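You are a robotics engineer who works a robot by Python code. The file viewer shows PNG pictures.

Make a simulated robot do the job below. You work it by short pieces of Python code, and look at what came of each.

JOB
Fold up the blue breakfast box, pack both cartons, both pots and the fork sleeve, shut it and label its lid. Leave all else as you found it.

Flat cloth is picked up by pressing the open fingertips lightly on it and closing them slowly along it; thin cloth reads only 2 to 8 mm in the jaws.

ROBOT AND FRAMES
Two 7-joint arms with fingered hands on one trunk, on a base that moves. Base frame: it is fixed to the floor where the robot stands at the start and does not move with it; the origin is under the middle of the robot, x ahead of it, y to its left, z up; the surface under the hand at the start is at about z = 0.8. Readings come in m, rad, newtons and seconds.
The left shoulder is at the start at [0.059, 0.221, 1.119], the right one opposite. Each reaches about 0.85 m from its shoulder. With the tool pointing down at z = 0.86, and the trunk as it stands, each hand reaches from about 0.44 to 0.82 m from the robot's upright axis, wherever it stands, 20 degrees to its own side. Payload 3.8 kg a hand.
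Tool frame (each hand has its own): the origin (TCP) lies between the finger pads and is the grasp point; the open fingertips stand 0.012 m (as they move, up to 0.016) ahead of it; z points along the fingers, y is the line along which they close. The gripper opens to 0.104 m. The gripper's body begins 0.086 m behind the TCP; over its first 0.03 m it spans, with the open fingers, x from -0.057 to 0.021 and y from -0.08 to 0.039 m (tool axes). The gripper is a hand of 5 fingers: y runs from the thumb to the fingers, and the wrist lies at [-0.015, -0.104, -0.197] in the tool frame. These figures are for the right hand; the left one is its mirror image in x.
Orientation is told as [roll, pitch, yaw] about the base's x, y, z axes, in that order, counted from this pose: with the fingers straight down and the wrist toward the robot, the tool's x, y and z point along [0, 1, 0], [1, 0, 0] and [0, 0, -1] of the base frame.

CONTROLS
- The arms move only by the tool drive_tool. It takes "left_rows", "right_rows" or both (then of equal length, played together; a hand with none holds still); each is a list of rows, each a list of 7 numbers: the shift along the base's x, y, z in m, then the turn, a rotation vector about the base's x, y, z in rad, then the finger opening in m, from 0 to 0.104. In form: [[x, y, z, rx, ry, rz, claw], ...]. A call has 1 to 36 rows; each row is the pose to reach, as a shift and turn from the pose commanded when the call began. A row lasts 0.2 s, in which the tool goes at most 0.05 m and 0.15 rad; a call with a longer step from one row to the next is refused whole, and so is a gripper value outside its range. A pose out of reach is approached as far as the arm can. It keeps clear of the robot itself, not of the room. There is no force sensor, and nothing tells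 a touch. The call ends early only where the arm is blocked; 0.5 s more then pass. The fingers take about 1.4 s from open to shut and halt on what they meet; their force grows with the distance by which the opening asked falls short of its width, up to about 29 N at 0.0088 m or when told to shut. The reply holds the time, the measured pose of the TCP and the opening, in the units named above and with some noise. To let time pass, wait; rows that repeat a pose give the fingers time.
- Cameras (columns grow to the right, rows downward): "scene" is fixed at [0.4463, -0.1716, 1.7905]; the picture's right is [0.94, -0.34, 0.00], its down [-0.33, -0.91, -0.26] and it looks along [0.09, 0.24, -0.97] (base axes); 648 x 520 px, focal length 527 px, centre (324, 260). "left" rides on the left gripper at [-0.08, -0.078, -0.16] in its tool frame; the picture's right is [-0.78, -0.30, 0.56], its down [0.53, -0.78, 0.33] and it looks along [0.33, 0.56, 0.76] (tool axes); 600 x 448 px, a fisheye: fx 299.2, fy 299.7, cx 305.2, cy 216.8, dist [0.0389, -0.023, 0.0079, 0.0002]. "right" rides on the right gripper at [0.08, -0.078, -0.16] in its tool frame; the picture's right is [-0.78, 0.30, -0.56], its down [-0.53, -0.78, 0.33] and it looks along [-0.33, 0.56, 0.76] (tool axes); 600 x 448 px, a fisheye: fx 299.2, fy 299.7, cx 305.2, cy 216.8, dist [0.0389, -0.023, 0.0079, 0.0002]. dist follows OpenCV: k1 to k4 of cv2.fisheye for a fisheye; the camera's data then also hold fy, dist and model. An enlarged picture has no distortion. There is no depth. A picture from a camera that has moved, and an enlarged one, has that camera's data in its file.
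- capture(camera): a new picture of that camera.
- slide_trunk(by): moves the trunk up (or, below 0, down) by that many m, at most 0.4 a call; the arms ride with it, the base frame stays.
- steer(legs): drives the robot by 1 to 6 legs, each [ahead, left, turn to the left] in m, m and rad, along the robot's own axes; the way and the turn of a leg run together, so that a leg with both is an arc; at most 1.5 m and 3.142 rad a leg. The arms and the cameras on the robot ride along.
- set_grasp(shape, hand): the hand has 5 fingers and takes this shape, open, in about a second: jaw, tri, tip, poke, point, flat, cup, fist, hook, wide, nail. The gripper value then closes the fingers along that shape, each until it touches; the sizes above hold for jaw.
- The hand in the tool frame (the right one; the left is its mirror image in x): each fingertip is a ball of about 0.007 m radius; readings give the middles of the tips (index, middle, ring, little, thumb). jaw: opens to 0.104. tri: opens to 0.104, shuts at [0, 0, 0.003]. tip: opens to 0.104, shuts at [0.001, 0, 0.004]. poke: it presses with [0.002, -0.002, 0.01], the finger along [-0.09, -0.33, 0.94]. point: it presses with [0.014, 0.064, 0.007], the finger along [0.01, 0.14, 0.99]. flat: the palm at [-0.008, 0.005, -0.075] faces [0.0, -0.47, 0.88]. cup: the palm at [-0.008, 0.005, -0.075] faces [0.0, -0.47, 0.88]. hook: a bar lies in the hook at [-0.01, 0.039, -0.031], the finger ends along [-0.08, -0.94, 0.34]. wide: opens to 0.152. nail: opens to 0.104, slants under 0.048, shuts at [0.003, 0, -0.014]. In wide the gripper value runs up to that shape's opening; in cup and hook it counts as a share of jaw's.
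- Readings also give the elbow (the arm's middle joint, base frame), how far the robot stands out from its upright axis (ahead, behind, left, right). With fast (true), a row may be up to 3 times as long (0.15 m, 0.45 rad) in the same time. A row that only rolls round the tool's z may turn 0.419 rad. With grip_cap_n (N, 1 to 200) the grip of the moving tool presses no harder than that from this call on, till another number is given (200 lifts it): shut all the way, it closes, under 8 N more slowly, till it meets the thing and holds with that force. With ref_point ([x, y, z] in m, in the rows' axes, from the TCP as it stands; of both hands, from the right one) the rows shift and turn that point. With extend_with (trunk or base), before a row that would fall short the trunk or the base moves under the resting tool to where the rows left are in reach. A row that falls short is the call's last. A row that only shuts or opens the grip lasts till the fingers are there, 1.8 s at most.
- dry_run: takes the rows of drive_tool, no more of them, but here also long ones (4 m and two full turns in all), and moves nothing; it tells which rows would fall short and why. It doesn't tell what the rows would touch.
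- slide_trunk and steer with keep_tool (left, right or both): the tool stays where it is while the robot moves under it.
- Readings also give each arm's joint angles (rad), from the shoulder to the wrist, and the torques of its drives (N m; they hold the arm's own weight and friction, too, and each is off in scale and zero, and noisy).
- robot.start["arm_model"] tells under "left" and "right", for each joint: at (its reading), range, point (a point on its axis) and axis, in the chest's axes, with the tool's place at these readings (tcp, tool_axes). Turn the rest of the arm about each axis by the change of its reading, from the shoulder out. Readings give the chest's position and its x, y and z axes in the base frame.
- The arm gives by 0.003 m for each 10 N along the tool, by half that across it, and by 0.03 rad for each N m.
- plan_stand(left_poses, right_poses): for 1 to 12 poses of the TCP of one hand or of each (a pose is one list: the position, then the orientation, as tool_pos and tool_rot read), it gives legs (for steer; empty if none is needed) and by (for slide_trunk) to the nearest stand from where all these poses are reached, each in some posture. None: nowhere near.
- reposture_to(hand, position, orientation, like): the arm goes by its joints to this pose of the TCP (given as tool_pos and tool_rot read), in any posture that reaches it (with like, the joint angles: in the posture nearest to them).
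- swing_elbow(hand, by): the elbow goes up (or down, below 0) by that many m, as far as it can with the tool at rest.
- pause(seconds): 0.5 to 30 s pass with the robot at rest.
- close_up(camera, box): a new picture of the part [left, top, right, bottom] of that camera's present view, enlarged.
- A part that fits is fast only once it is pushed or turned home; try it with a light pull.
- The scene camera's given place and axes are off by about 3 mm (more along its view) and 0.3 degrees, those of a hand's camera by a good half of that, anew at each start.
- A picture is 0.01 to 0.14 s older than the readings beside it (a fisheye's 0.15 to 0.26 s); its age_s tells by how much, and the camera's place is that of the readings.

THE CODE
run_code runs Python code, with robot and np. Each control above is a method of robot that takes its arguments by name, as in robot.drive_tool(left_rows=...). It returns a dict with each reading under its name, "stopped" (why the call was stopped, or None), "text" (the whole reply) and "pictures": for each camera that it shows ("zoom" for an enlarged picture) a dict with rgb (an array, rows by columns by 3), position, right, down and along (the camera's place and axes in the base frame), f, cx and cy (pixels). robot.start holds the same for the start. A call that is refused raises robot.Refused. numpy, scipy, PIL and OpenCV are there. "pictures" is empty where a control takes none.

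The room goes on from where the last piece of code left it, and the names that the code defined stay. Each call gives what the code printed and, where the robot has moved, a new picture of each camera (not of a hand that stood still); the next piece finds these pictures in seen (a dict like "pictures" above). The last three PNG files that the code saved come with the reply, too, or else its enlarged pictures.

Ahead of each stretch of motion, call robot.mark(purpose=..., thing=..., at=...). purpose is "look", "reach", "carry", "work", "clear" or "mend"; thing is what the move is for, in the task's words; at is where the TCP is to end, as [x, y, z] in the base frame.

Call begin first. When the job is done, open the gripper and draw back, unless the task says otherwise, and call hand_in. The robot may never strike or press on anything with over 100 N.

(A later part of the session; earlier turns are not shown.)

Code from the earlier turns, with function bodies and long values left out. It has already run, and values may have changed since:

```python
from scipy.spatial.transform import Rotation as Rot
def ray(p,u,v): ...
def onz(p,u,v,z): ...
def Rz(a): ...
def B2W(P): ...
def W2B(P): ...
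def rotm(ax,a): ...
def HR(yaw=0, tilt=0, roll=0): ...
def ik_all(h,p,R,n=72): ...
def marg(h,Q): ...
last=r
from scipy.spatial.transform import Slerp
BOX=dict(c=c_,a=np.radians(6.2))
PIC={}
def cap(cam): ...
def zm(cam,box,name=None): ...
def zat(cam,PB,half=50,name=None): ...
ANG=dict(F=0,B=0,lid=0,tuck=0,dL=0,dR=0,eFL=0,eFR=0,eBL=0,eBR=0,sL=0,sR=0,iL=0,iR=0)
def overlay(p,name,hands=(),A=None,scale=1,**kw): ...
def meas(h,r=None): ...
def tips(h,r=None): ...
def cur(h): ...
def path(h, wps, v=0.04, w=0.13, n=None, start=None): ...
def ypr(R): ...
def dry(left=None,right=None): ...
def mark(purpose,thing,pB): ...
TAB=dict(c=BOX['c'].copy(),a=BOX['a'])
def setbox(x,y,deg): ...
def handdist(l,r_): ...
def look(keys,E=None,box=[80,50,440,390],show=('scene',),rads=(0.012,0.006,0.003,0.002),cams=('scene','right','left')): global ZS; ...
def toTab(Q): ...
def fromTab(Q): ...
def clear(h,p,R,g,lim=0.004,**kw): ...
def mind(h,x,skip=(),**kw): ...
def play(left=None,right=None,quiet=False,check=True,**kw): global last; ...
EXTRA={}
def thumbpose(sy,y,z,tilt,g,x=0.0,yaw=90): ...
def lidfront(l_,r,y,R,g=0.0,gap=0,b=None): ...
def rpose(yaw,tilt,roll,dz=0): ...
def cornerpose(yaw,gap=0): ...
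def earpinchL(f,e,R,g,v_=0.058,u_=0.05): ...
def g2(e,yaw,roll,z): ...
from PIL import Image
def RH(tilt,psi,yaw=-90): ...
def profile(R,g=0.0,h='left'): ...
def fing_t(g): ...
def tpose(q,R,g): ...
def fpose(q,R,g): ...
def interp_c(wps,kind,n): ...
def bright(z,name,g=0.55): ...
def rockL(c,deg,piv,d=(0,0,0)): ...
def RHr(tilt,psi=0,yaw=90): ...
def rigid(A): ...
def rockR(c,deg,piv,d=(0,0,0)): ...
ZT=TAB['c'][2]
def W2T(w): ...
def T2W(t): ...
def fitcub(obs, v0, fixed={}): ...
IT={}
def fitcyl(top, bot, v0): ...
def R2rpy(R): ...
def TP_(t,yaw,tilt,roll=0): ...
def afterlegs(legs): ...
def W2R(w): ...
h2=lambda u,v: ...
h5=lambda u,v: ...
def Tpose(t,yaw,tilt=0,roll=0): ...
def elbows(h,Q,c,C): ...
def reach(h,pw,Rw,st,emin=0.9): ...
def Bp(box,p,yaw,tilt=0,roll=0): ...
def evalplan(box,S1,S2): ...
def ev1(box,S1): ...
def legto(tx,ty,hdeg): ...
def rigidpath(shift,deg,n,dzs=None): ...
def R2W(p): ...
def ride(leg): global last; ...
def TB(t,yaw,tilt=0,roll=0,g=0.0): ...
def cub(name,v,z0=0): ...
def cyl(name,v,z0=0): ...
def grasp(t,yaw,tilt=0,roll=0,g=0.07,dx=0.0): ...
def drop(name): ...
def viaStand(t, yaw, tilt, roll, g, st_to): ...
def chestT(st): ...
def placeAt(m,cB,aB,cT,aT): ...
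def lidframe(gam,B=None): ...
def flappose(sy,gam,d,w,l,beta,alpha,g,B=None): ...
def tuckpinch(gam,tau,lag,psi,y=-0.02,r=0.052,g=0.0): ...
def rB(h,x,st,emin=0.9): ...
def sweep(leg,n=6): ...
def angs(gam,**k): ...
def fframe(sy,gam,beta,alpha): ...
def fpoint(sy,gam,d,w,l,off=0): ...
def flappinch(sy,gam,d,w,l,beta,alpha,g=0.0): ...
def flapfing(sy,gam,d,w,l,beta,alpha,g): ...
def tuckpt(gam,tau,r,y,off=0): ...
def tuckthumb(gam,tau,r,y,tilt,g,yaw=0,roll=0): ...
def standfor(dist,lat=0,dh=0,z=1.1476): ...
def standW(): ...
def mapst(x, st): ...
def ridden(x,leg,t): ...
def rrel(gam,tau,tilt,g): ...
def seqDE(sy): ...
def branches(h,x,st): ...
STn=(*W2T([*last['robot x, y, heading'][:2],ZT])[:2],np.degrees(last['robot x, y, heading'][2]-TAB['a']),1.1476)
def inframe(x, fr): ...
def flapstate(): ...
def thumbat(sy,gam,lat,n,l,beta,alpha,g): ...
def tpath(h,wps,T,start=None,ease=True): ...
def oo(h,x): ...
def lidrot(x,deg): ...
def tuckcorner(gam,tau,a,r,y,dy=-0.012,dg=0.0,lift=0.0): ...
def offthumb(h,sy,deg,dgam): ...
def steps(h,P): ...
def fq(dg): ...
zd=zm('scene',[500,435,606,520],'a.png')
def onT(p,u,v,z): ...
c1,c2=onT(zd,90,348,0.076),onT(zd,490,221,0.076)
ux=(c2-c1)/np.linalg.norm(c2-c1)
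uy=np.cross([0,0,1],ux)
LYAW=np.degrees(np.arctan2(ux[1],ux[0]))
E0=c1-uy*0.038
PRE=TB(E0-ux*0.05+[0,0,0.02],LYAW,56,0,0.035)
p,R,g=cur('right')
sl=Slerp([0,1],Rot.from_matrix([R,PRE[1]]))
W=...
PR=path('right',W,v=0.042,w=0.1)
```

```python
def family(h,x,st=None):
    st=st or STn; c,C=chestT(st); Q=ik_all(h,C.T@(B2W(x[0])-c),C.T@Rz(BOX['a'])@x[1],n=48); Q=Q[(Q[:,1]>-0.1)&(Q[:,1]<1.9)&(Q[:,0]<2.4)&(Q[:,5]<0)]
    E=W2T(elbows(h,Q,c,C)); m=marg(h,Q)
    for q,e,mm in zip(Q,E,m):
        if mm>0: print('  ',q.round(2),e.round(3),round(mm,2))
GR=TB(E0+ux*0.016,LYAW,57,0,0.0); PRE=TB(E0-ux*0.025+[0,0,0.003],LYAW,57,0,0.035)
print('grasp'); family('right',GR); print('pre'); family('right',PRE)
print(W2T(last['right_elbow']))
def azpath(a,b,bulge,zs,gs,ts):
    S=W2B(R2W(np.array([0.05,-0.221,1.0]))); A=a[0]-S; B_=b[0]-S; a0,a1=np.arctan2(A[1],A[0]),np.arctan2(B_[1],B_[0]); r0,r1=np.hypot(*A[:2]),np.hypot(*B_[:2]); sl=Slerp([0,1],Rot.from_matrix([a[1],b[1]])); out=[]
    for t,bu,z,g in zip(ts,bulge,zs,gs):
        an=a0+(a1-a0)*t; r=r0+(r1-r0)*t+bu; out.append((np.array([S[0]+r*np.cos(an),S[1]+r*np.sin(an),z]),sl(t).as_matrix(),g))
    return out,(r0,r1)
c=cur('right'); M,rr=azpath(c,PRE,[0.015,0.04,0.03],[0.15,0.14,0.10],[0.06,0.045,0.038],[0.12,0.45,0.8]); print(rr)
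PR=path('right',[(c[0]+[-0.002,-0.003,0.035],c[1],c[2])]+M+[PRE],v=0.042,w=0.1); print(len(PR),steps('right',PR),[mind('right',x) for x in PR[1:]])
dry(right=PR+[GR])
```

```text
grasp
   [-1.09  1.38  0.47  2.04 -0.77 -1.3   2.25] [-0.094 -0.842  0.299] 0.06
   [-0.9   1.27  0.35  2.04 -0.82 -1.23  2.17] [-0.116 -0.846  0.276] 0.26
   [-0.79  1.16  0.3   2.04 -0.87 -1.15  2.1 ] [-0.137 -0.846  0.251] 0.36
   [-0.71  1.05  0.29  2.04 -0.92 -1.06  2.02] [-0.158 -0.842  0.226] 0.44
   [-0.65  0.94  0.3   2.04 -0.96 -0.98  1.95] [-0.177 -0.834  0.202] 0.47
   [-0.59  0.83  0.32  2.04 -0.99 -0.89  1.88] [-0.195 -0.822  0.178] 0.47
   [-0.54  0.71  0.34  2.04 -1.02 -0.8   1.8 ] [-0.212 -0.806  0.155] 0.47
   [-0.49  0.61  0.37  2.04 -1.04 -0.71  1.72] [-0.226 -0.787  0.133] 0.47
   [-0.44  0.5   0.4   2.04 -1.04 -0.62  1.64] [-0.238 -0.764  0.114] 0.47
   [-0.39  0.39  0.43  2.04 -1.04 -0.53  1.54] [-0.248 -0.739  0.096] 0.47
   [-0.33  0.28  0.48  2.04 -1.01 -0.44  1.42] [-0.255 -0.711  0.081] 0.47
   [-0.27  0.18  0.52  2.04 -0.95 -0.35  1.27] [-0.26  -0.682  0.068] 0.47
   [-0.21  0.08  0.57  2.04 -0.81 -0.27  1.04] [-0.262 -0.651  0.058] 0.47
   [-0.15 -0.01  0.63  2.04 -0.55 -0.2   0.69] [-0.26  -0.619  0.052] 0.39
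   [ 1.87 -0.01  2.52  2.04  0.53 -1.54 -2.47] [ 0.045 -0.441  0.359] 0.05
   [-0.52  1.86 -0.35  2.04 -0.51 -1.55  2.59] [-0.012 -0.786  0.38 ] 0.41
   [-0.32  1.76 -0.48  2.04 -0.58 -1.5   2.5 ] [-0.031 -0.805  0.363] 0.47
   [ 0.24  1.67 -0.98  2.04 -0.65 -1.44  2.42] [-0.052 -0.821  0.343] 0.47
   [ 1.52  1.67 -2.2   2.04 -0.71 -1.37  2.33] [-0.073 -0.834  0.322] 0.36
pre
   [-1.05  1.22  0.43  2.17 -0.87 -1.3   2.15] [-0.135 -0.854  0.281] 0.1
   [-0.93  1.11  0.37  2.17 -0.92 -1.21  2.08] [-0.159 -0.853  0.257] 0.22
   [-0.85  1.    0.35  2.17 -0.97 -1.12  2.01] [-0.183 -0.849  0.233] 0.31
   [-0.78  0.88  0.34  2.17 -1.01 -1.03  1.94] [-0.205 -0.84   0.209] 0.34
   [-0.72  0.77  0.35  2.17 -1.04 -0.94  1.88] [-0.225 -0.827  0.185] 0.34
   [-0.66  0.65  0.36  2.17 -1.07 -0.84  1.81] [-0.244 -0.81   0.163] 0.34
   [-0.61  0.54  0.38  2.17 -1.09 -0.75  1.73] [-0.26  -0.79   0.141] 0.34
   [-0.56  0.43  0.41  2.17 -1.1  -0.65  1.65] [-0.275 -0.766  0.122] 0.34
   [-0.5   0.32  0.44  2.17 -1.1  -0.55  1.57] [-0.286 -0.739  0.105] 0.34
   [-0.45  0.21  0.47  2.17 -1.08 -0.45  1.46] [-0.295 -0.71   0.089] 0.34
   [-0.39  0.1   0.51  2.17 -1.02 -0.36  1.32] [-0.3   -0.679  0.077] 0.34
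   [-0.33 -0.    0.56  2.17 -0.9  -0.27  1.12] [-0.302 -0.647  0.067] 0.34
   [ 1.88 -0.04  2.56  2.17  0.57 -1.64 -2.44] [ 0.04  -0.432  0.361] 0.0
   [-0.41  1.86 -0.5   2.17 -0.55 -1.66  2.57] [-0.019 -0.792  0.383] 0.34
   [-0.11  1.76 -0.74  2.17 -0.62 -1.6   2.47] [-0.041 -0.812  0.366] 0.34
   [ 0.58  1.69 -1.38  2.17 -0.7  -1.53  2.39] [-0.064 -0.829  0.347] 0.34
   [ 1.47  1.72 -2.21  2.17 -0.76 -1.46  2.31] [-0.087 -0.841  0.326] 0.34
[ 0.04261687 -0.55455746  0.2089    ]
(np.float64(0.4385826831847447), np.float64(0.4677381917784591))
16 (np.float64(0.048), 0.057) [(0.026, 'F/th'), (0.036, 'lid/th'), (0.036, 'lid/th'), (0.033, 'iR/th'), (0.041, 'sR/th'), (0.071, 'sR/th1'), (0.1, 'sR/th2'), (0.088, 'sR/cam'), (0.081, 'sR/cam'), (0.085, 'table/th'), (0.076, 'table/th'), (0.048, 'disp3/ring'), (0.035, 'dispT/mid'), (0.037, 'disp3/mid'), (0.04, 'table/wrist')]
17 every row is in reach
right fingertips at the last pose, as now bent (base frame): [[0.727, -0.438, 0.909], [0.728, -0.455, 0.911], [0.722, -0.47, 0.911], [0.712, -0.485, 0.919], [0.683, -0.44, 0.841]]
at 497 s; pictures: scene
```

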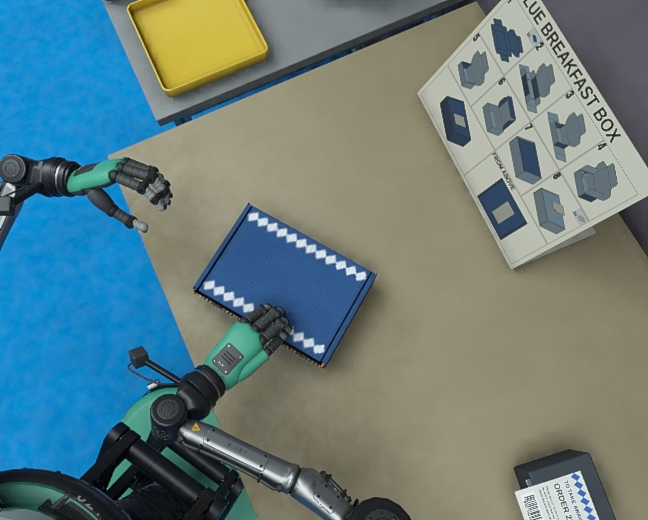

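```python
LAB=np.array([c1,c2,c2-uy*0.076,c1-uy*0.076]); EXTRA['label']=T2W(LAB)
print([mind('right',x) for x in PR[-6:]])
if min(mind('right',x)[0] for x in PR[-6:])>0.008:
    mark('reach','label',GR[0])
    play(right=PR); print(W2T(last['right_elbow']))
    cap('right'); ZL2=zat('right',W2B(T2W(E0+ux*0.03)),110,'a.png'); cap('left'); zat('left',np.array([-0.03,0.06,0.06]),80,'b.png'); cap('scene'); ZS=zm('scene',[170,180,400,385],'c.png')
```

```text
[(0.085, 'table/th'), (0.076, 'table/th'), (0.048, 'disp3/ring'), (0.027, 'label/ring'), (0.016, 'label/idx'), (0.014, 'label/mid')]
t 500.7 rows 16
right p [-0.1526 -0.5117  0.0788] err [-2.1  0.5 -0.2] ypr [-44.7  57.4   0.7] g 0.0361 q [0.934, 1.658, -1.731, 2.145, -0.731, -1.527, 2.372] tq [4.58, 8.94, 5.38, 1.71, -0.8, -0.99, 0.12]
[-0.06687367 -0.83094917  0.3399    ]
at 501 s; pictures: scene, right, a.png, b.png, c.png
```

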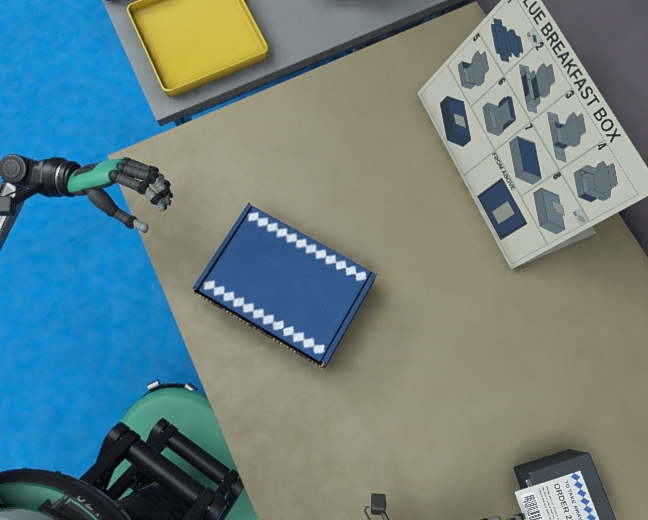

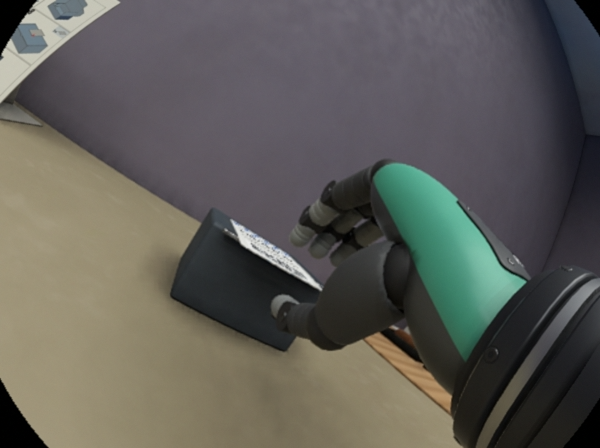

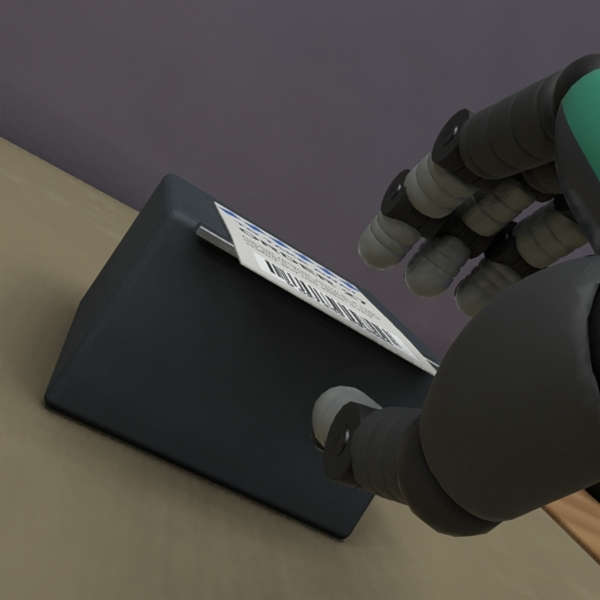

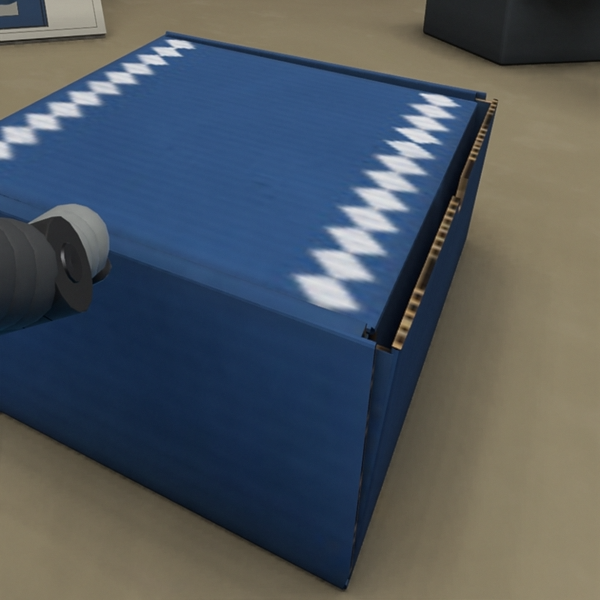

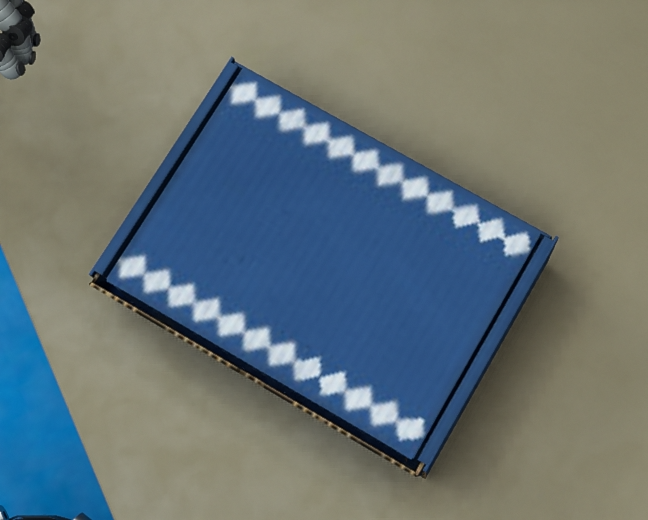

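```python
def tri2(*obs):
    A=np.zeros((3,3)); b=np.zeros(3); R_=[ray(*o) for o in obs]
    for o,d in R_: M=np.eye(3)-np.outer(d,d); A+=M; b+=M@o
    X=np.linalg.solve(A,b); return W2T(X),[round(float(np.linalg.norm(np.cross(d,X-o)))*1e3,1) for o,d in R_]
n1=tri2((zd,90,348),(ZL2,243,265)); f1=tri2((zd,490,221),(ZL2,214,202)); lp=tri2((zd,157,272),(ZL2,198,226)); print(n1,f1,lp,sep='\n')
print(onT(ZL2,437,375,n1[0][2]))
o,d=ray(ZL2,437,375); o=W2T(o); d=d@Rz(TAB['a']); t=((n1[0]-o)@ux)/(d@ux); X=o+t*d; print('edge end',X,(X-n1[0])@uy)
print(toTab(tips('right')).round(4))
z2=zm('right',[285,245,345,305],'a.png')
```

```text
(array([ 0.27798481, -0.62520258,  0.07157972]), [2.5, 2.5])
(array([ 0.38967376, -0.64431711,  0.07285706]), [2.3, 2.3])
(array([ 0.30391146, -0.6166554 ,  0.07160999]), [2.1, 2.1])
[ 0.27371498 -0.70645738  0.07157972]
edge end [ 0.26501475 -0.69912021  0.07290937] -0.07504691266442007
[[ 0.2616 -0.6522  0.0972]
 [ 0.2595 -0.669   0.0981]
 [ 0.2526 -0.6846  0.0989]
 [ 0.242  -0.699   0.1087]
 [ 0.2336 -0.6529  0.0561]]
at 501 s; pictures: a.png
```

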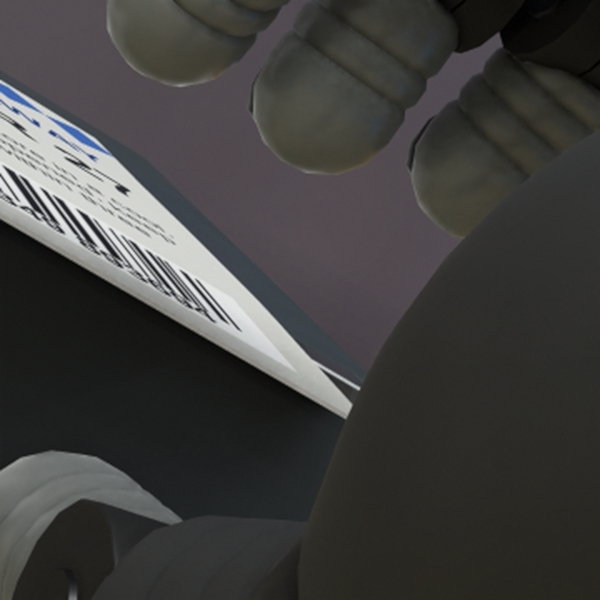

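```python
o,d=ray(ZL2,243,265); o=W2T(o); d=d@Rz(TAB['a']); nh=o+d*((n1[0]-o)@d); print(nh)
cN=(nh+n1[0])/2; E0=cN-uy*0.038; print(E0)
pc=E0+ux*0.0155; g0=TB(pc,LYAW,57,0,0.0); e=meas('right')[0]-cur('right')[0]; print(e)
GR=(g0[0]-g0[1]@[0,0,0.003]-e,g0[1],0.02)
PR=path('right',[GR],v=0.014,n=4)+[(GR[0],GR[1],0.0)]
print([mind('right',(x[0]+e,x[1],x[2]),skip=('label',)) for x in PR])
mark('reach','label',GR[0])
play(right=PR,grip_cap_n=8); print(toTab(tips('right')).round(4))
cap('right'); ZL3=zat('right',W2B(T2W(E0+ux*0.03)),80,'a.png'); cap('scene'); zm('scene',[500,435,606,520],'b.png')
```

```text
[ 0.27708755 -0.62751887  0.07202597]
[ 0.27096879 -0.66378891  0.07180284]
[-0.00208772  0.0005164  -0.0002    ]
[(0.035, 'dispT/idx'), (0.023, 'disp3/idx'), (0.011, 'disp3/idx'), (0.005, 'dispT/idx'), (0.006, 'dispT/idx')]
t 503.2 rows 5
right p [-0.1254 -0.5422  0.0735] err [-1.4  1.  -0.1] ypr [-44.5  57.7   0.4] g 0.0028 q [0.953, 1.616, -1.695, 2.009, -0.702, -1.426, 2.396] tq [4.44, 8.18, 4.6, 0.47, -0.07, -0.31, 0.12]
[[ 0.2927 -0.6607  0.0777]
 [ 0.2897 -0.678   0.0791]
 [ 0.283  -0.6938  0.0778]
 [ 0.2685 -0.7061  0.084 ]
 [ 0.281  -0.6656  0.0643]]
at 503 s; pictures: scene, right, a.png, b.png
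```

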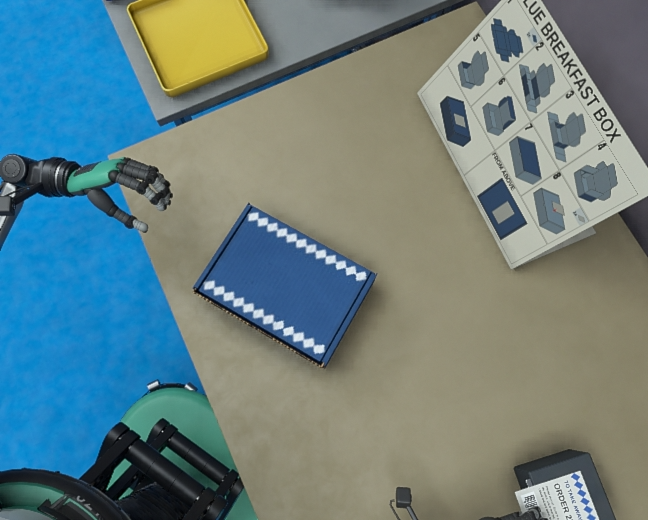

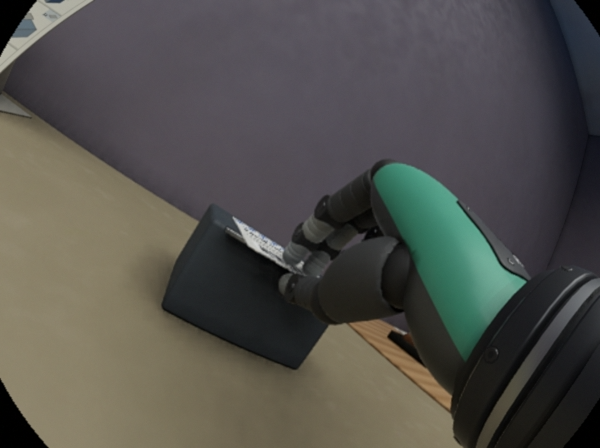

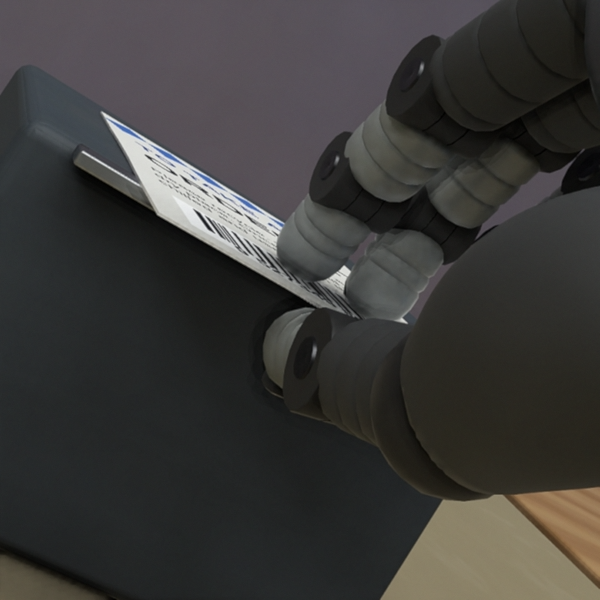

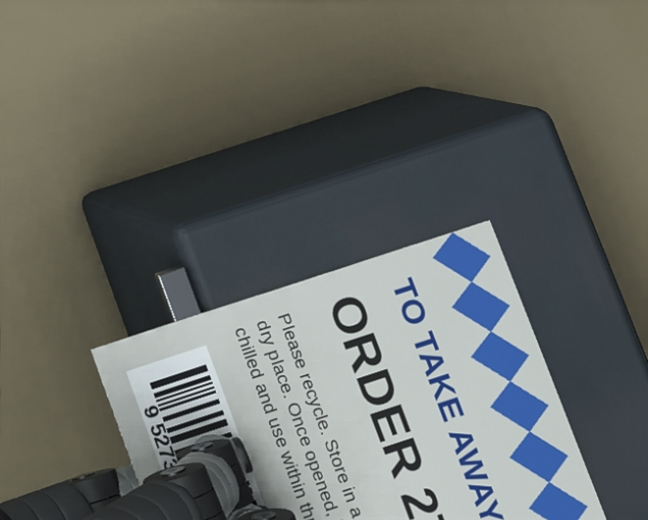

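```python
p,R,g=cur('right'); uxB=Rz(TAB['a']-BOX['a'])@ux; uyB=np.cross([0,0,1],uxB); YB=LYAW+np.degrees(TAB['a']-BOX['a'])
W=[(p-uxB*0.008+[0,0,0.01],HR(YB,59,0),0.0,0.006),(p-uxB*0.025+[0,0,0.05],HR(YB,69,0),0.0,0.014)]
PR=path('right',W,w=0.08); print(len(PR),[mind('right',x,skip=('label',)) for x in PR])
mark('work','label',PR[-1][0])
play(right=PR,grip_cap_n=12); print(toTab(tips('right')).round(4))
cap('right'); ZL3=zat('right',W2B(T2W(E0+ux*0.03+[0,0,0.03])),100,'a.png'); cap('scene'); zd2=zm('scene',[480,420,606,520],'b.png')
```

```text
7 [(0.006, 'disp3/idx'), (0.01, 'disp3/idx'), (0.016, 'disp3/idx'), (0.024, 'disp3/idx'), (0.033, 'table/wrist'), (0.036, 'table/wrist'), (0.038, 'table/wrist')]
t 505.0 rows 7
right p [-0.1434 -0.5272  0.1199] err [-1.5 -1.5 -3.7] ypr [-45.2  69.3   1.1] g 0.0034 q [0.923, 1.646, -1.702, 2.084, -0.859, -1.628, 2.396] tq [4.99, 8.68, 5.68, 0.62, -0.81, -0.93, 0.17]
[[ 0.2661 -0.6577  0.1256]
 [ 0.2634 -0.6743  0.1241]
 [ 0.2562 -0.6893  0.1223]
 [ 0.2433 -0.7036  0.1284]
 [ 0.2604 -0.6627  0.1154]]
at 505 s; pictures: scene, right, a.png, b.png
```

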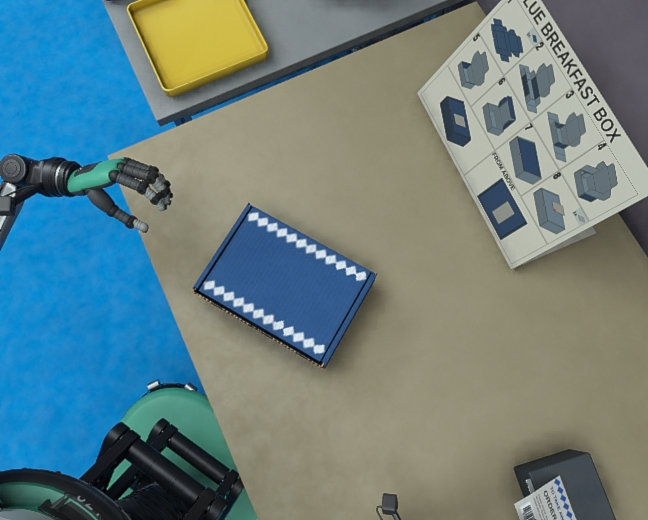

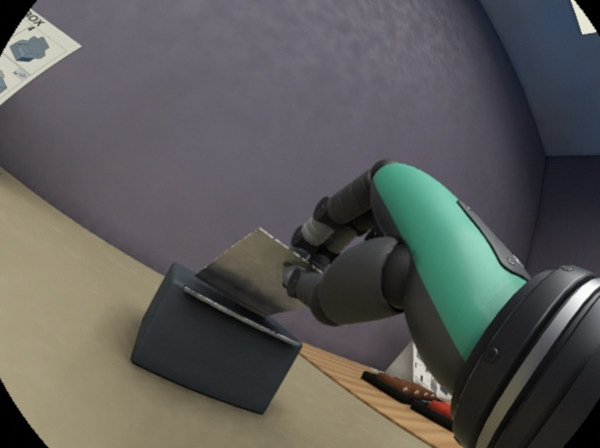

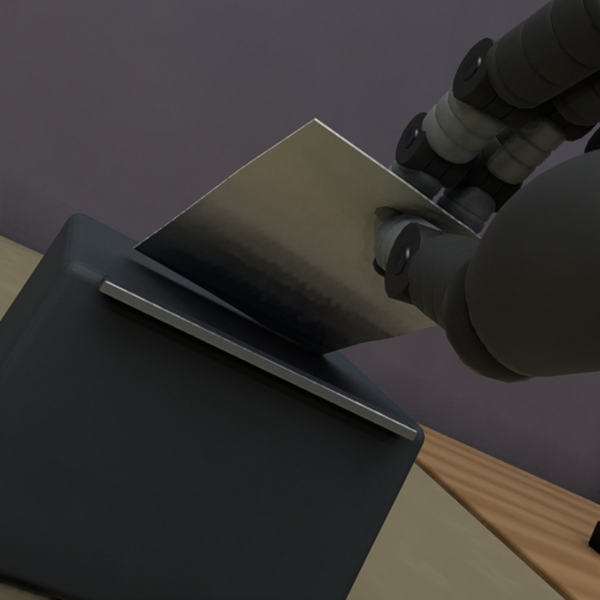

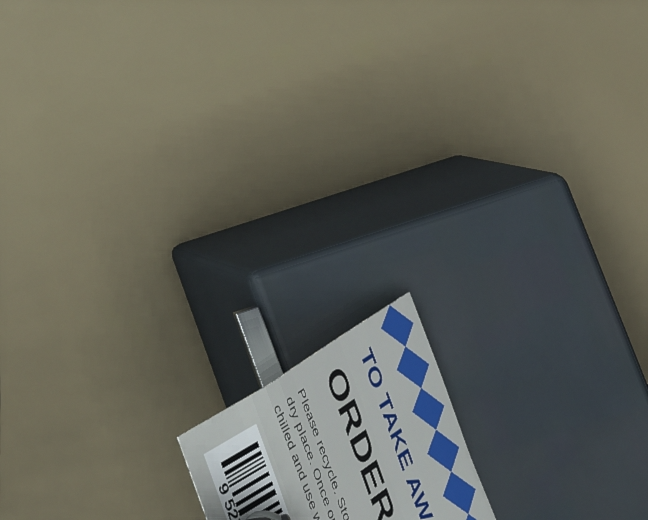

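```python
cap('scene'); ZS=zm('scene',[170,180,400,385])
D4=np.array([onz(ZS,u,v,ZT+0.082) for u,v in ((244,94),(517,244),(132,267),(411,429))]); L4=np.array([onz(ZS,u,v,ZT+0.082) for u,v in ((243,68),(542,234),(106,279),(413,461))])
def cen(D): 
    ey=(D[0]-D[1]+D[2]-D[3])/2; ex=(D[0]+D[1]-D[2]-D[3])/2
    return D.mean(0).round(4),np.linalg.norm(ex).round(4),np.linalg.norm(ey).round(4),np.degrees(np.arctan2(ex[1],ex[0])).round(2),(np.degrees(np.arctan2(ey[1],ey[0]))-90).round(2)
print(cen(D4),cen(L4))
cL=D4.mean(0); setbox(0,0,cen(D4)[4]); cc=cL-Rz(BOX['a'])@[0.003,0,0]; setbox(cc[0],cc[1],cen(D4)[4]); ANG.update(B=89,F=88,lid=91.3,tuck=88,dL=88,dR=88); EXTRA.pop('label',None); print(BOX)
overlay(ZS,'a.png'); cap('left'); overlay(zat('left',np.array([0,0.03,0.06]),100),'b.png')
c=cur('right'); HL=(np.array([-0.034,0.0,0.155]),HR(0,66,0),0.0)
M,rr=azpath(c,HL,[0.02,0.04,0.02],[0.165,0.17,0.165],[0,0,0],[0.12,0.45,0.8]); print(rr)
PR=path('right',[(c[0]+[0,0,0.025],c[1],0.0,0.025)]+M+[HL],v=0.038,w=0.1); print(len(PR),steps('right',PR),[mind('right',x) for x in PR[::2]],min(handdist(cur('left'),x) for x in PR))
dry(right=PR+[(np.array([-0.04,0.0,0.098]),HR(0,60,0),0.0)])
```

```text
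(array([0.4543, 0.0475, 0.8858]), np.float64(0.1464), np.float64(0.2224), np.float64(40.39), np.float64(40.57)) (array([0.4541, 0.0469, 0.8858]), np.float64(0.1789), np.float64(0.2451), np.float64(40.45), np.float64(40.2))
{'c': array([0.45197279, 0.04552156, 0.8038    ]), 'a': np.float64(0.7080800775340995)}
(np.float64(0.48332795114258836), np.float64(0.49203487370824023))
18 (np.float64(0.044), 0.049) [(0.052, 'table/wrist'), (0.078, 'table/wrist'), (0.084, 'table/wrist'), (0.079, 'sR/cam'), (0.052, 'sR/cam'), (0.058, 'F/cam'), (0.055, 'sR/neck'), (0.055, 'F/neck'), (0.054, 'lid/th2')] (np.float64(0.195), 'idx', 'idx1')
19 every row is in reach
right fingertips at the last pose, as now bent (base frame): [[0.421, 0.027, 0.904], [0.432, 0.014, 0.903], [0.439, -0.001, 0.902], [0.443, -0.019, 0.909], [0.419, 0.019, 0.895]]
at 505 s; pictures: scene, a.png, b.png
```

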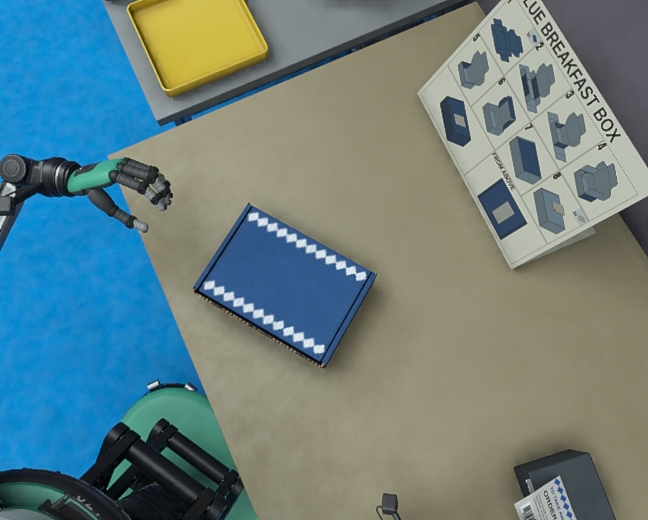

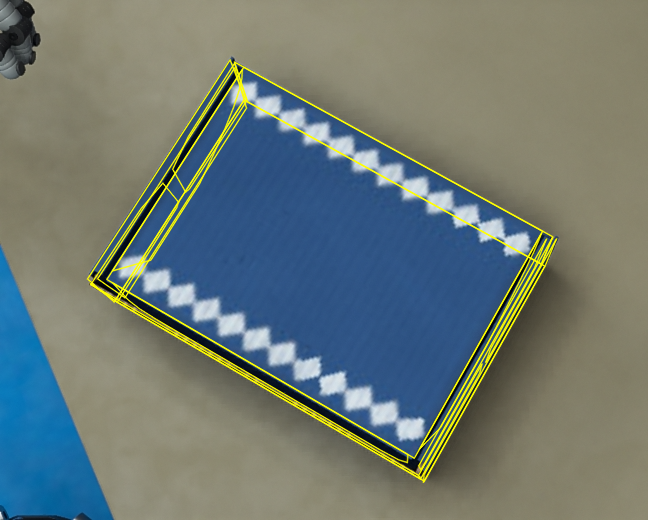

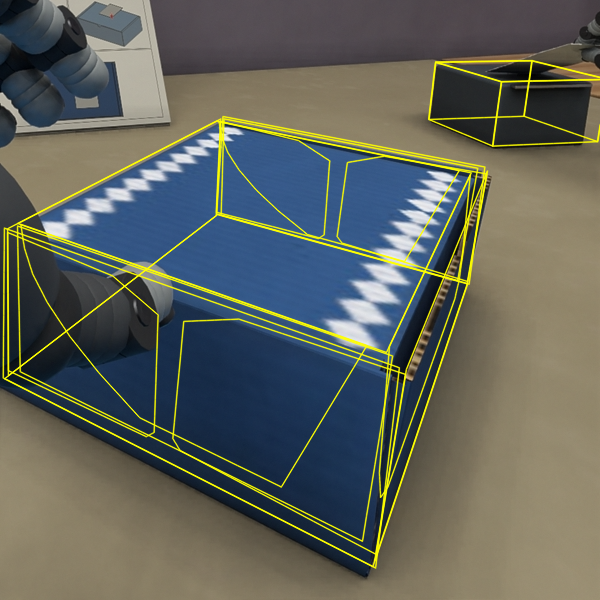

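```python
HL=(np.array([-0.032,0.0,0.168]),HR(0,67,0),0.0)
M,rr=azpath(c,HL,[0.02,0.04,0.02],[0.172,0.182,0.178],[0,0,0],[0.12,0.45,0.8])
PR=path('right',[(c[0]+[0,0,0.028],c[1],0.0,0.025)]+M+[HL],v=0.038,w=0.1)
mark('carry','label',np.array([-0.04,0.0,0.098]))
play(right=PR); print(tips('right').round(4))
cap('scene'); ZS=zm('scene',[190,200,380,370],'a.png'); cap('left'); ZLf=zat('left',np.array([0.0,0.0,0.12]),80,'b.png'); cap('right'); ZR=zat('right',np.array([0.0,0.0,0.125]),110,'c.png')
```

```text
t 509.1 rows 18
right p [-0.0332 -0.0005  0.1641] err [-1.2 -0.5 -3.9] ypr [-0.7 67.3  0.9] g 0.0029 q [1.143, 0.609, -1.716, 2.133, -0.901, -1.562, 1.709] tq [11.36, 0.2, 6.43, 3.72, -1.13, -0.2, 0.13]
[[-0.0276  0.0042  0.1688]
 [-0.0285 -0.0111  0.1682]
 [-0.0325 -0.028   0.166 ]
 [-0.0429 -0.0434  0.173 ]
 [-0.0328 -0.0009  0.1596]]
at 509 s; pictures: scene, right, a.png, b.png, c.png
```

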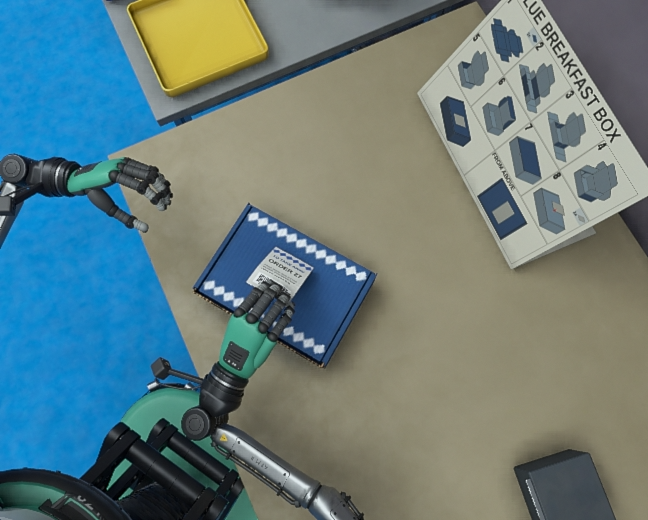

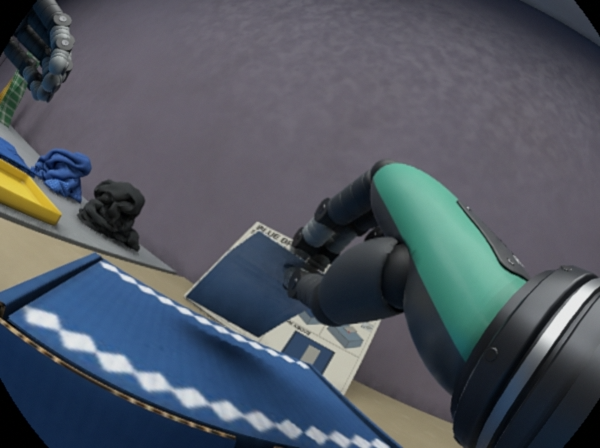

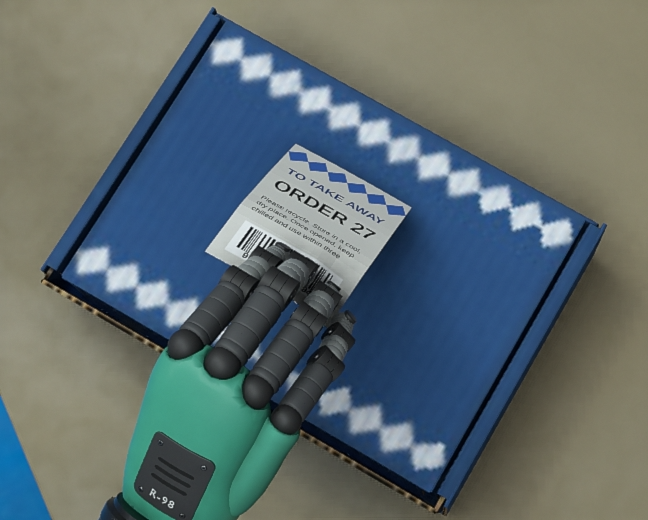

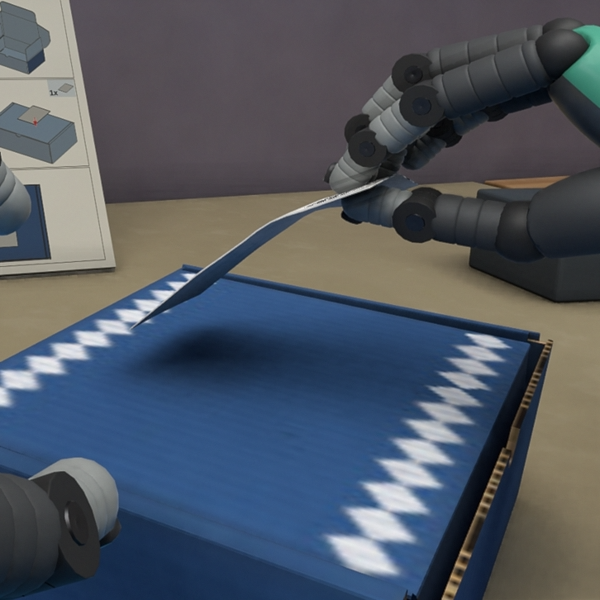

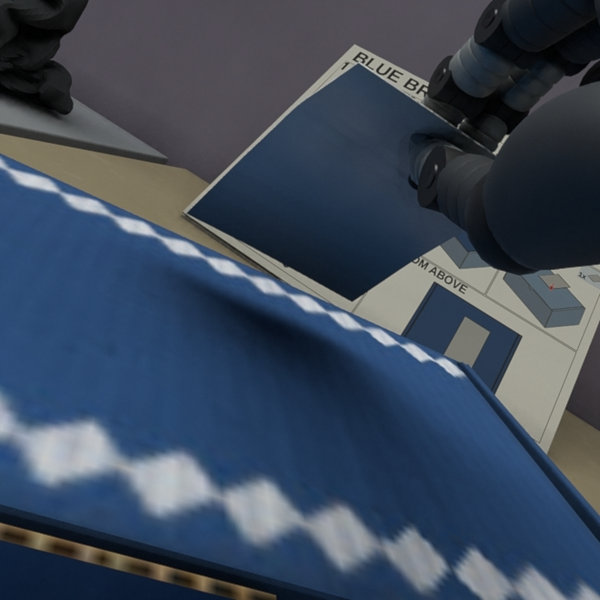

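```python
def triB(*obs):
    X,r=tri2(*obs); return fromTab(X).round(4),r
fl=triB((ZS,296,144),(ZLf,132,327),(ZR,185,213)); fr=triB((ZS,411,207),(ZR,350,301)); nl=triB((ZS,205,251),(ZR,357,63))
print(fl,fr,nl,sep='\n'); print(np.linalg.norm(fl[0]-fr[0]),np.linalg.norm(fl[0]-nl[0]))
print('scene only',[W2B(onz(ZS,u,v,ZT+z)).round(4) for u,v,z in ((296,144,fl[0][2]),(411,207,fr[0][2]),(205,251,nl[0][2]))])
print('lid diamonds',[W2B(onz(ZS,u,v,ZT+0.082)).round(4) for u,v in ((228,51),(556,233),(93,261),(428,456))])
print('lid by triangulation',triB((ZS,93,261),(ZLf,360,553)),triB((ZS,428,456),(ZLf,486,342)))
```

```text
(array([0.0417, 0.0421, 0.103 ]), [1.5, 1.7, 1.3])
(array([ 0.0447, -0.0331,  0.0984]), [0.1, 0.1])
(array([-0.0443,  0.0371,  0.1742]), [0.6, 0.6])
0.07540026525152281 0.11176063707764017
scene only [array([0.0431, 0.0416, 0.103 ]), array([ 0.0446, -0.0332,  0.0984]), array([-0.0444,  0.0364,  0.1742])]
lid diamonds [array([0.0768, 0.1111, 0.082 ]), array([ 0.0762, -0.111 ,  0.082 ]), array([-0.07  ,  0.1111,  0.082 ]), array([-0.0706, -0.1105,  0.082 ])]
lid by triangulation (array([-0.0704,  0.1119,  0.0791]), [0.6, 0.6]) (array([-0.0711, -0.1104,  0.0788]), [0.8, 0.8])
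at 509 s; pictures: none, as the robot has not moved
```

```python
wv=fl[0]-fr[0]; wv=wv/np.linalg.norm(wv); wv[0]=-0.03; wv/=np.linalg.norm(wv)
ax=np.cross(wv,[0,1,0]); Qc=Rot.from_rotvec(ax).as_matrix(); pm,Rm,_=meas('right'); pc_,Rc,_=cur('right'); e=pm-pc_
farc=(np.array([0.0427,0.0418,0.103])+fr[0])/2; rel=Qc@(farc-pm); print('far edge from TCP',rel.round(4),'err',e.round(4),ypr(Qc@Rc))
XF=0.003+0.0567; zl=lambda x:0.082+0.018*(x-0.003)
def lay(dx,dz,dt): return (np.array([XF-dx,0.0006,zl(XF)+dz])-np.array([-0.001,-0.0005,-0.002]),rotm([0,1,0],np.radians(dt))@Qc@Rc,0.0)
W=[lay(rel[0],-rel[2]+0.004,0),lay(0.0875,0.045,1),lay(0.0935,0.029,4),lay(0.0968,0.0135,8)]
print([(x[0].round(4),ypr(x[1])) for x in W])
PR=tpath('right',W,[3,6,8.5,11]); print(steps('right',PR),clear('right',PR[-1][0]+[-0.001,0,-0.002],*PR[-1][1:],lim=0.01))
for yw in (-60,-75,-90):
    print(yw,[branches('left',(np.array([x,0,0.092]),HR(yw,0,0),0.03),STn)[0] for x in (0.04,-0.046)])
LH=(np.array([0.04,0.0,0.125]),HR(-85,0,0),0.03); cl=cur('left'); sl=Slerp([0,1],Rot.from_matrix([cl[1],LH[1]]))
PL=tpath('left',[(np.array([0.03,0.12,0.175]),sl(0.55).as_matrix(),0.04),LH],[6,11]); print(steps('left',PL),[handdist(a,b)[0] for a,b in zip(PL,PR)],[mind('left',x)[0] for x in PL])
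dry(PL+[(np.array([0.04,0,0.092]),LH[1],0.03),(np.array([-0.046,0,0.09]),LH[1],0.03)],PR+[PR[-1],(np.array([-0.108,0,0.06]),HR(0,50,0),0.0)])
```

```text
far edge from TCP [ 0.0769 -0.0014 -0.0635] err [-0.0012 -0.0005 -0.0039] [ 6.5 66.8 -8.9]
[(array([-0.0162,  0.0011,  0.1525]), array([ 6.5, 66.8, -8.9])), (array([-0.0268,  0.0011,  0.13  ]), array([ 6.2, 65.8, -8.6])), (array([-0.0328,  0.0011,  0.114 ]), array([ 5.6, 62.8, -7.9])), (array([-0.0361,  0.0011,  0.0985]), array([ 4.9, 58.8, -7.2]))]
(np.float64(0.009), 0.028) ['F/th2 -0', 'lid/th1 -1', 'tuck/th2 2']
-60 [(0.94, [1.6, 0.5, -1.6, 1.5, 1.5, -0.9, -0.0]), (0.63, [1.0, 0.5, -0.9, 1.9, 1.0, -1.3, 0.1])]
-75 [(0.9, [1.6, 0.5, -1.6, 1.4, 1.8, -0.9, -0.5]), (0.72, [1.1, 0.5, -1.0, 1.8, 1.2, -1.2, -0.2])]
-90 [(0.83, [1.6, 0.4, -1.6, 1.2, 2.0, -1.0, -0.8]), (0.84, [1.4, 0.6, -1.3, 1.7, 1.6, -1.1, -0.5])]
(np.float64(0.029), 0.114) [np.float64(0.185), np.float64(0.165), np.float64(0.145), np.float64(0.128), np.float64(0.113), np.float64(0.1), np.float64(0.088), np.float64(0.077), np.float64(0.067), np.float64(0.059), np.float64(0.056), np.float64(0.055)] [0.114, 0.103, 0.093, 0.083, 0.074, 0.069, 0.068, 0.067, 0.06, 0.049, 0.037, 0.03]
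14 every row is in reach
left fingertips at the last pose, as now bent (base frame): [[0.435, -0.014, 0.89], [0.447, -0.002, 0.89], [0.458, 0.01, 0.895], [0.471, 0.018, 0.907], [0.393, 0.036, 0.892]]
right fingertips at the last pose, as now bent (base frame): [[0.371, -0.018, 0.864], [0.381, -0.03, 0.864], [0.388, -0.045, 0.862], [0.393, -0.062, 0.872], [0.368, -0.027, 0.856]]
at 509 s; pictures: scene
```

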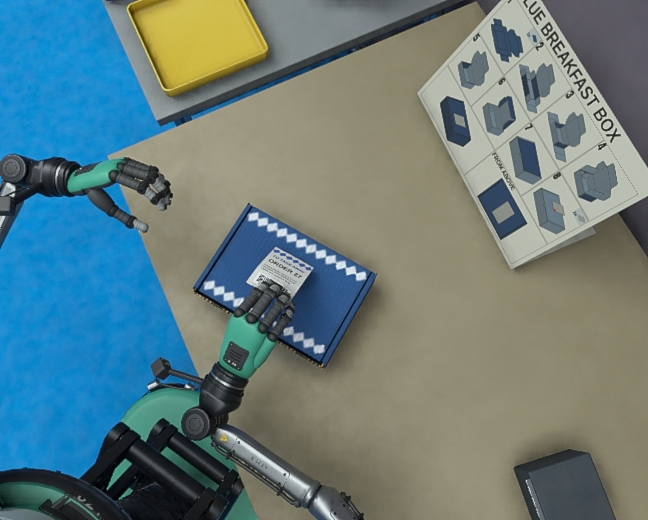

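```python
PR=path('right',[lay(rel[0],-rel[2]+0.007,0)],v=0.01,n=3)
mark('carry','label',np.array([-0.037,0.0,0.099]))
play(right=PR)
cap('scene'); ZS=zm('scene',[220,220,350,324],'a.png'); cap('left'); ZLf=zat('left',np.array([0.02,0.0,0.11]),60,'b.png'); cap('right'); ZR=zat('right',np.array([0.01,0.0,0.115]),90,'c.png')
```

```text
t 510.2 rows 3
right p [-0.0173  0.0003  0.1515] err [-1.1 -0.8 -4. ] ypr [ 6.3 67.4 -8.5] g 0.0021 q [1.141, 0.571, -1.716, 2.051, -0.902, -1.552, 1.677] tq [11.94, 0.29, 7.03, 4.06, -1.05, -0.13, 0.08]
at 510 s; pictures: scene, right, a.png, b.png, c.png
```

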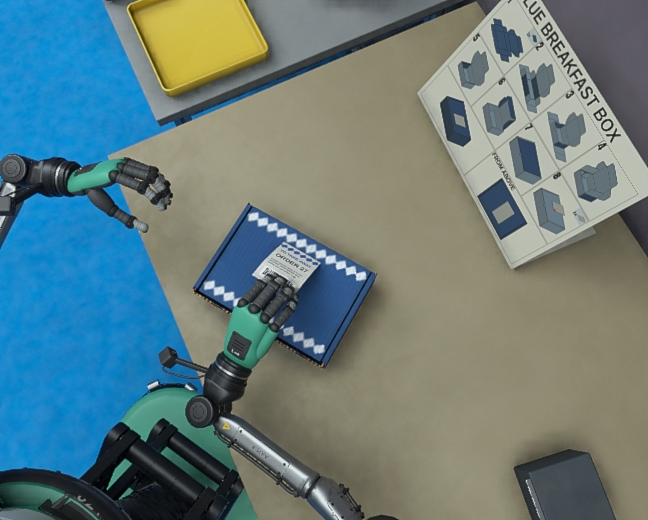

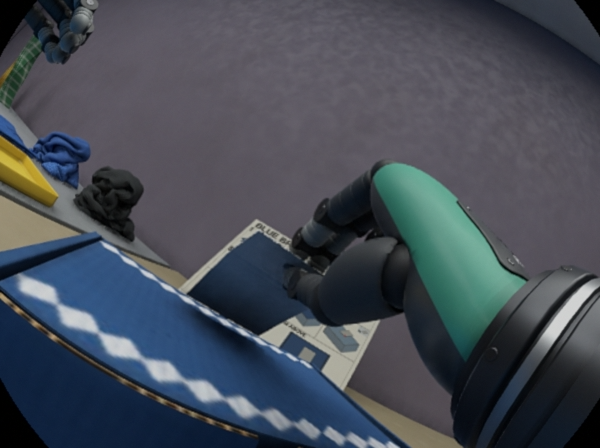

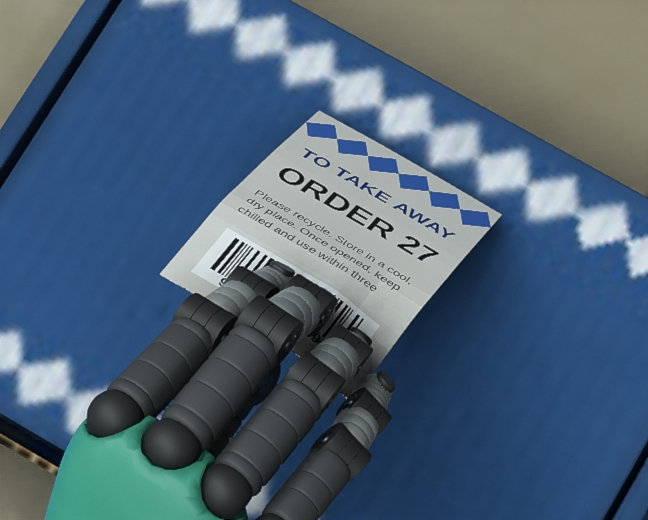

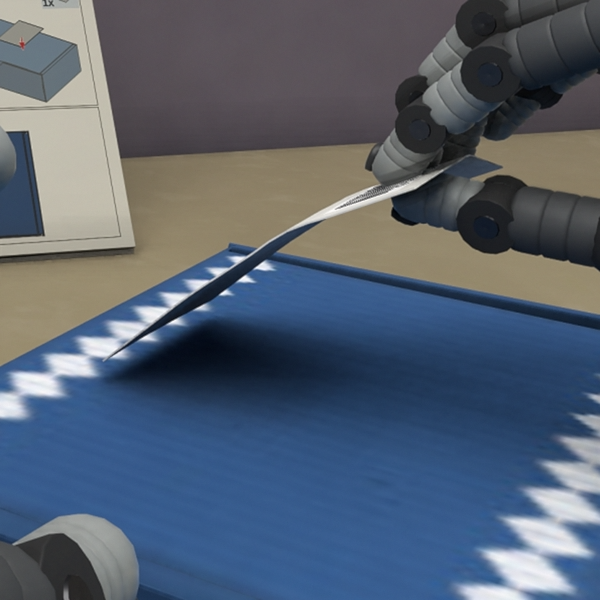

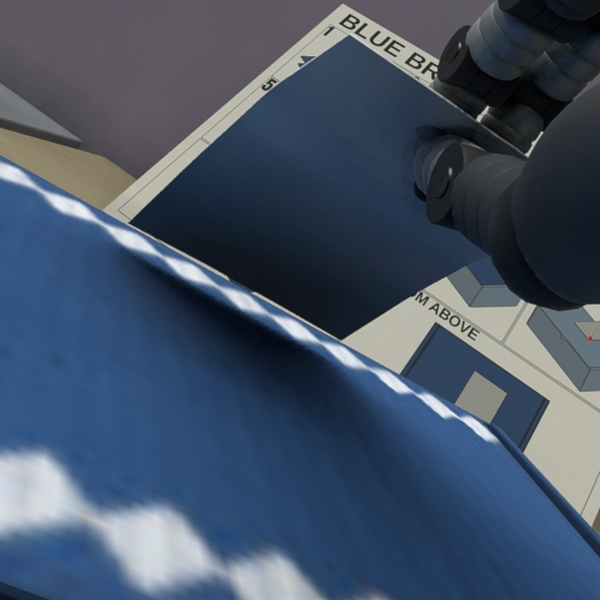

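```python
fl=triB((ZS,319,111),(ZLf,104,361),(ZR,129,222)); fr=triB((ZS,501,214),(ZR,343,340)); nl=triB((ZS,160,274),(ZR,351,35)); print(fl,fr,nl,sep='\n')
print([W2B(onz(ZS,u,v,ZT+z)).round(4) for u,v,z in ((319,111,fl[0][2]),(501,214,fl[0][2]),(160,274,nl[0][2]))])
```

```text
(array([0.0606, 0.0374, 0.0885]), [0.7, 1.2, 0.8])
(array([ 0.0601, -0.0388,  0.0895]), [0.6, 0.6])
(array([-0.0274,  0.0385,  0.1585]), [0.3, 0.3])
[array([0.0613, 0.0371, 0.0885]), array([ 0.0606, -0.0381,  0.0885]), array([-0.0275,  0.0382,  0.1585])]
at 510 s; pictures: none, as the robot has not moved
```

```python
def lay2(x,z,dt): return (np.array([x,0.0005,z])-np.array([-0.0011,-0.0008,-0.0036]),rotm([0,1,0],np.radians(dt))@Qc@Rc,0.0)
W=[lay2(-0.0178,0.1448,0),lay2(-0.0275,0.128,1.5),lay2(-0.0333,0.112,5),lay2(-0.0362,0.0975,9.5)]
PR=tpath('right',W,[1.5,5,8,11]); print(clear('right',PR[-1][0]+[-0.001,0,-0.0036],*PR[-1][1:],lim=0.01))
LH=(np.array([0.04,0.0,0.118]),HR(-85,0,0),0.03)
PL=tpath('left',[(np.array([0.03,0.12,0.175]),sl(0.55).as_matrix(),0.04),LH],[6,11]); print(steps('left',PL),steps('right',PR),min(handdist(a,b)[0] for a,b in zip(PL,PR)))
mark('carry','label',PR[-1][0])
play(left=PL,right=PR); print(tips('left').round(4)); print(tips('right').round(4))
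cap('scene'); ZS=zm('scene',[200,200,380,345],'a.png'); cap('left'); ZLf=zat('left',np.array([0.0,0.0,0.085]),110,'b.png'); cap('right'); ZR=zat('right',np.array([0.0,0.0,0.09]),90,'c.png')
```

```text
['F/th2 3', 'lid/th1 1', 'tuck/th2 4']
(np.float64(0.03), 0.114) (np.float64(0.006), 0.026) 0.052
t 513.1 rows 12
left p [ 0.0398 -0.0033  0.1197] err [-0.2 -3.3  1.7] ypr [-85.4  -0.    0.5] g 0.0316 q [1.194, 0.274, -0.81, 1.283, 1.292, -1.426, -0.693] tq [16.09, -0.21, 6.61, 4.47, 0.57, 0.79, 0.0]
right p [-0.0371  0.0015  0.099 ] err [-2.   0.2 -2.1] ypr [ 4.2 57.8 -6.1] g 0.0014 q [1.093, 0.571, -1.745, 2.061, -0.799, -1.559, 1.684] tq [9.99, -0.62, 6.23, 3.39, -1.08, -0.22, 0.13]
[[ 0.0349 -0.0257  0.1154]
 [ 0.0523 -0.0247  0.1157]
 [ 0.0686 -0.0247  0.1202]
 [ 0.0834 -0.0247  0.1319]
 [ 0.0379  0.0195  0.1161]]
[[-0.0325  0.0077  0.1017]
 [-0.0327 -0.0096  0.1034]
 [-0.0361 -0.0257  0.1025]
 [-0.0461 -0.0406  0.112 ]
 [-0.038   0.0011  0.0937]]
at 513 s; pictures: scene, right, left, a.png, b.png, c.png
```

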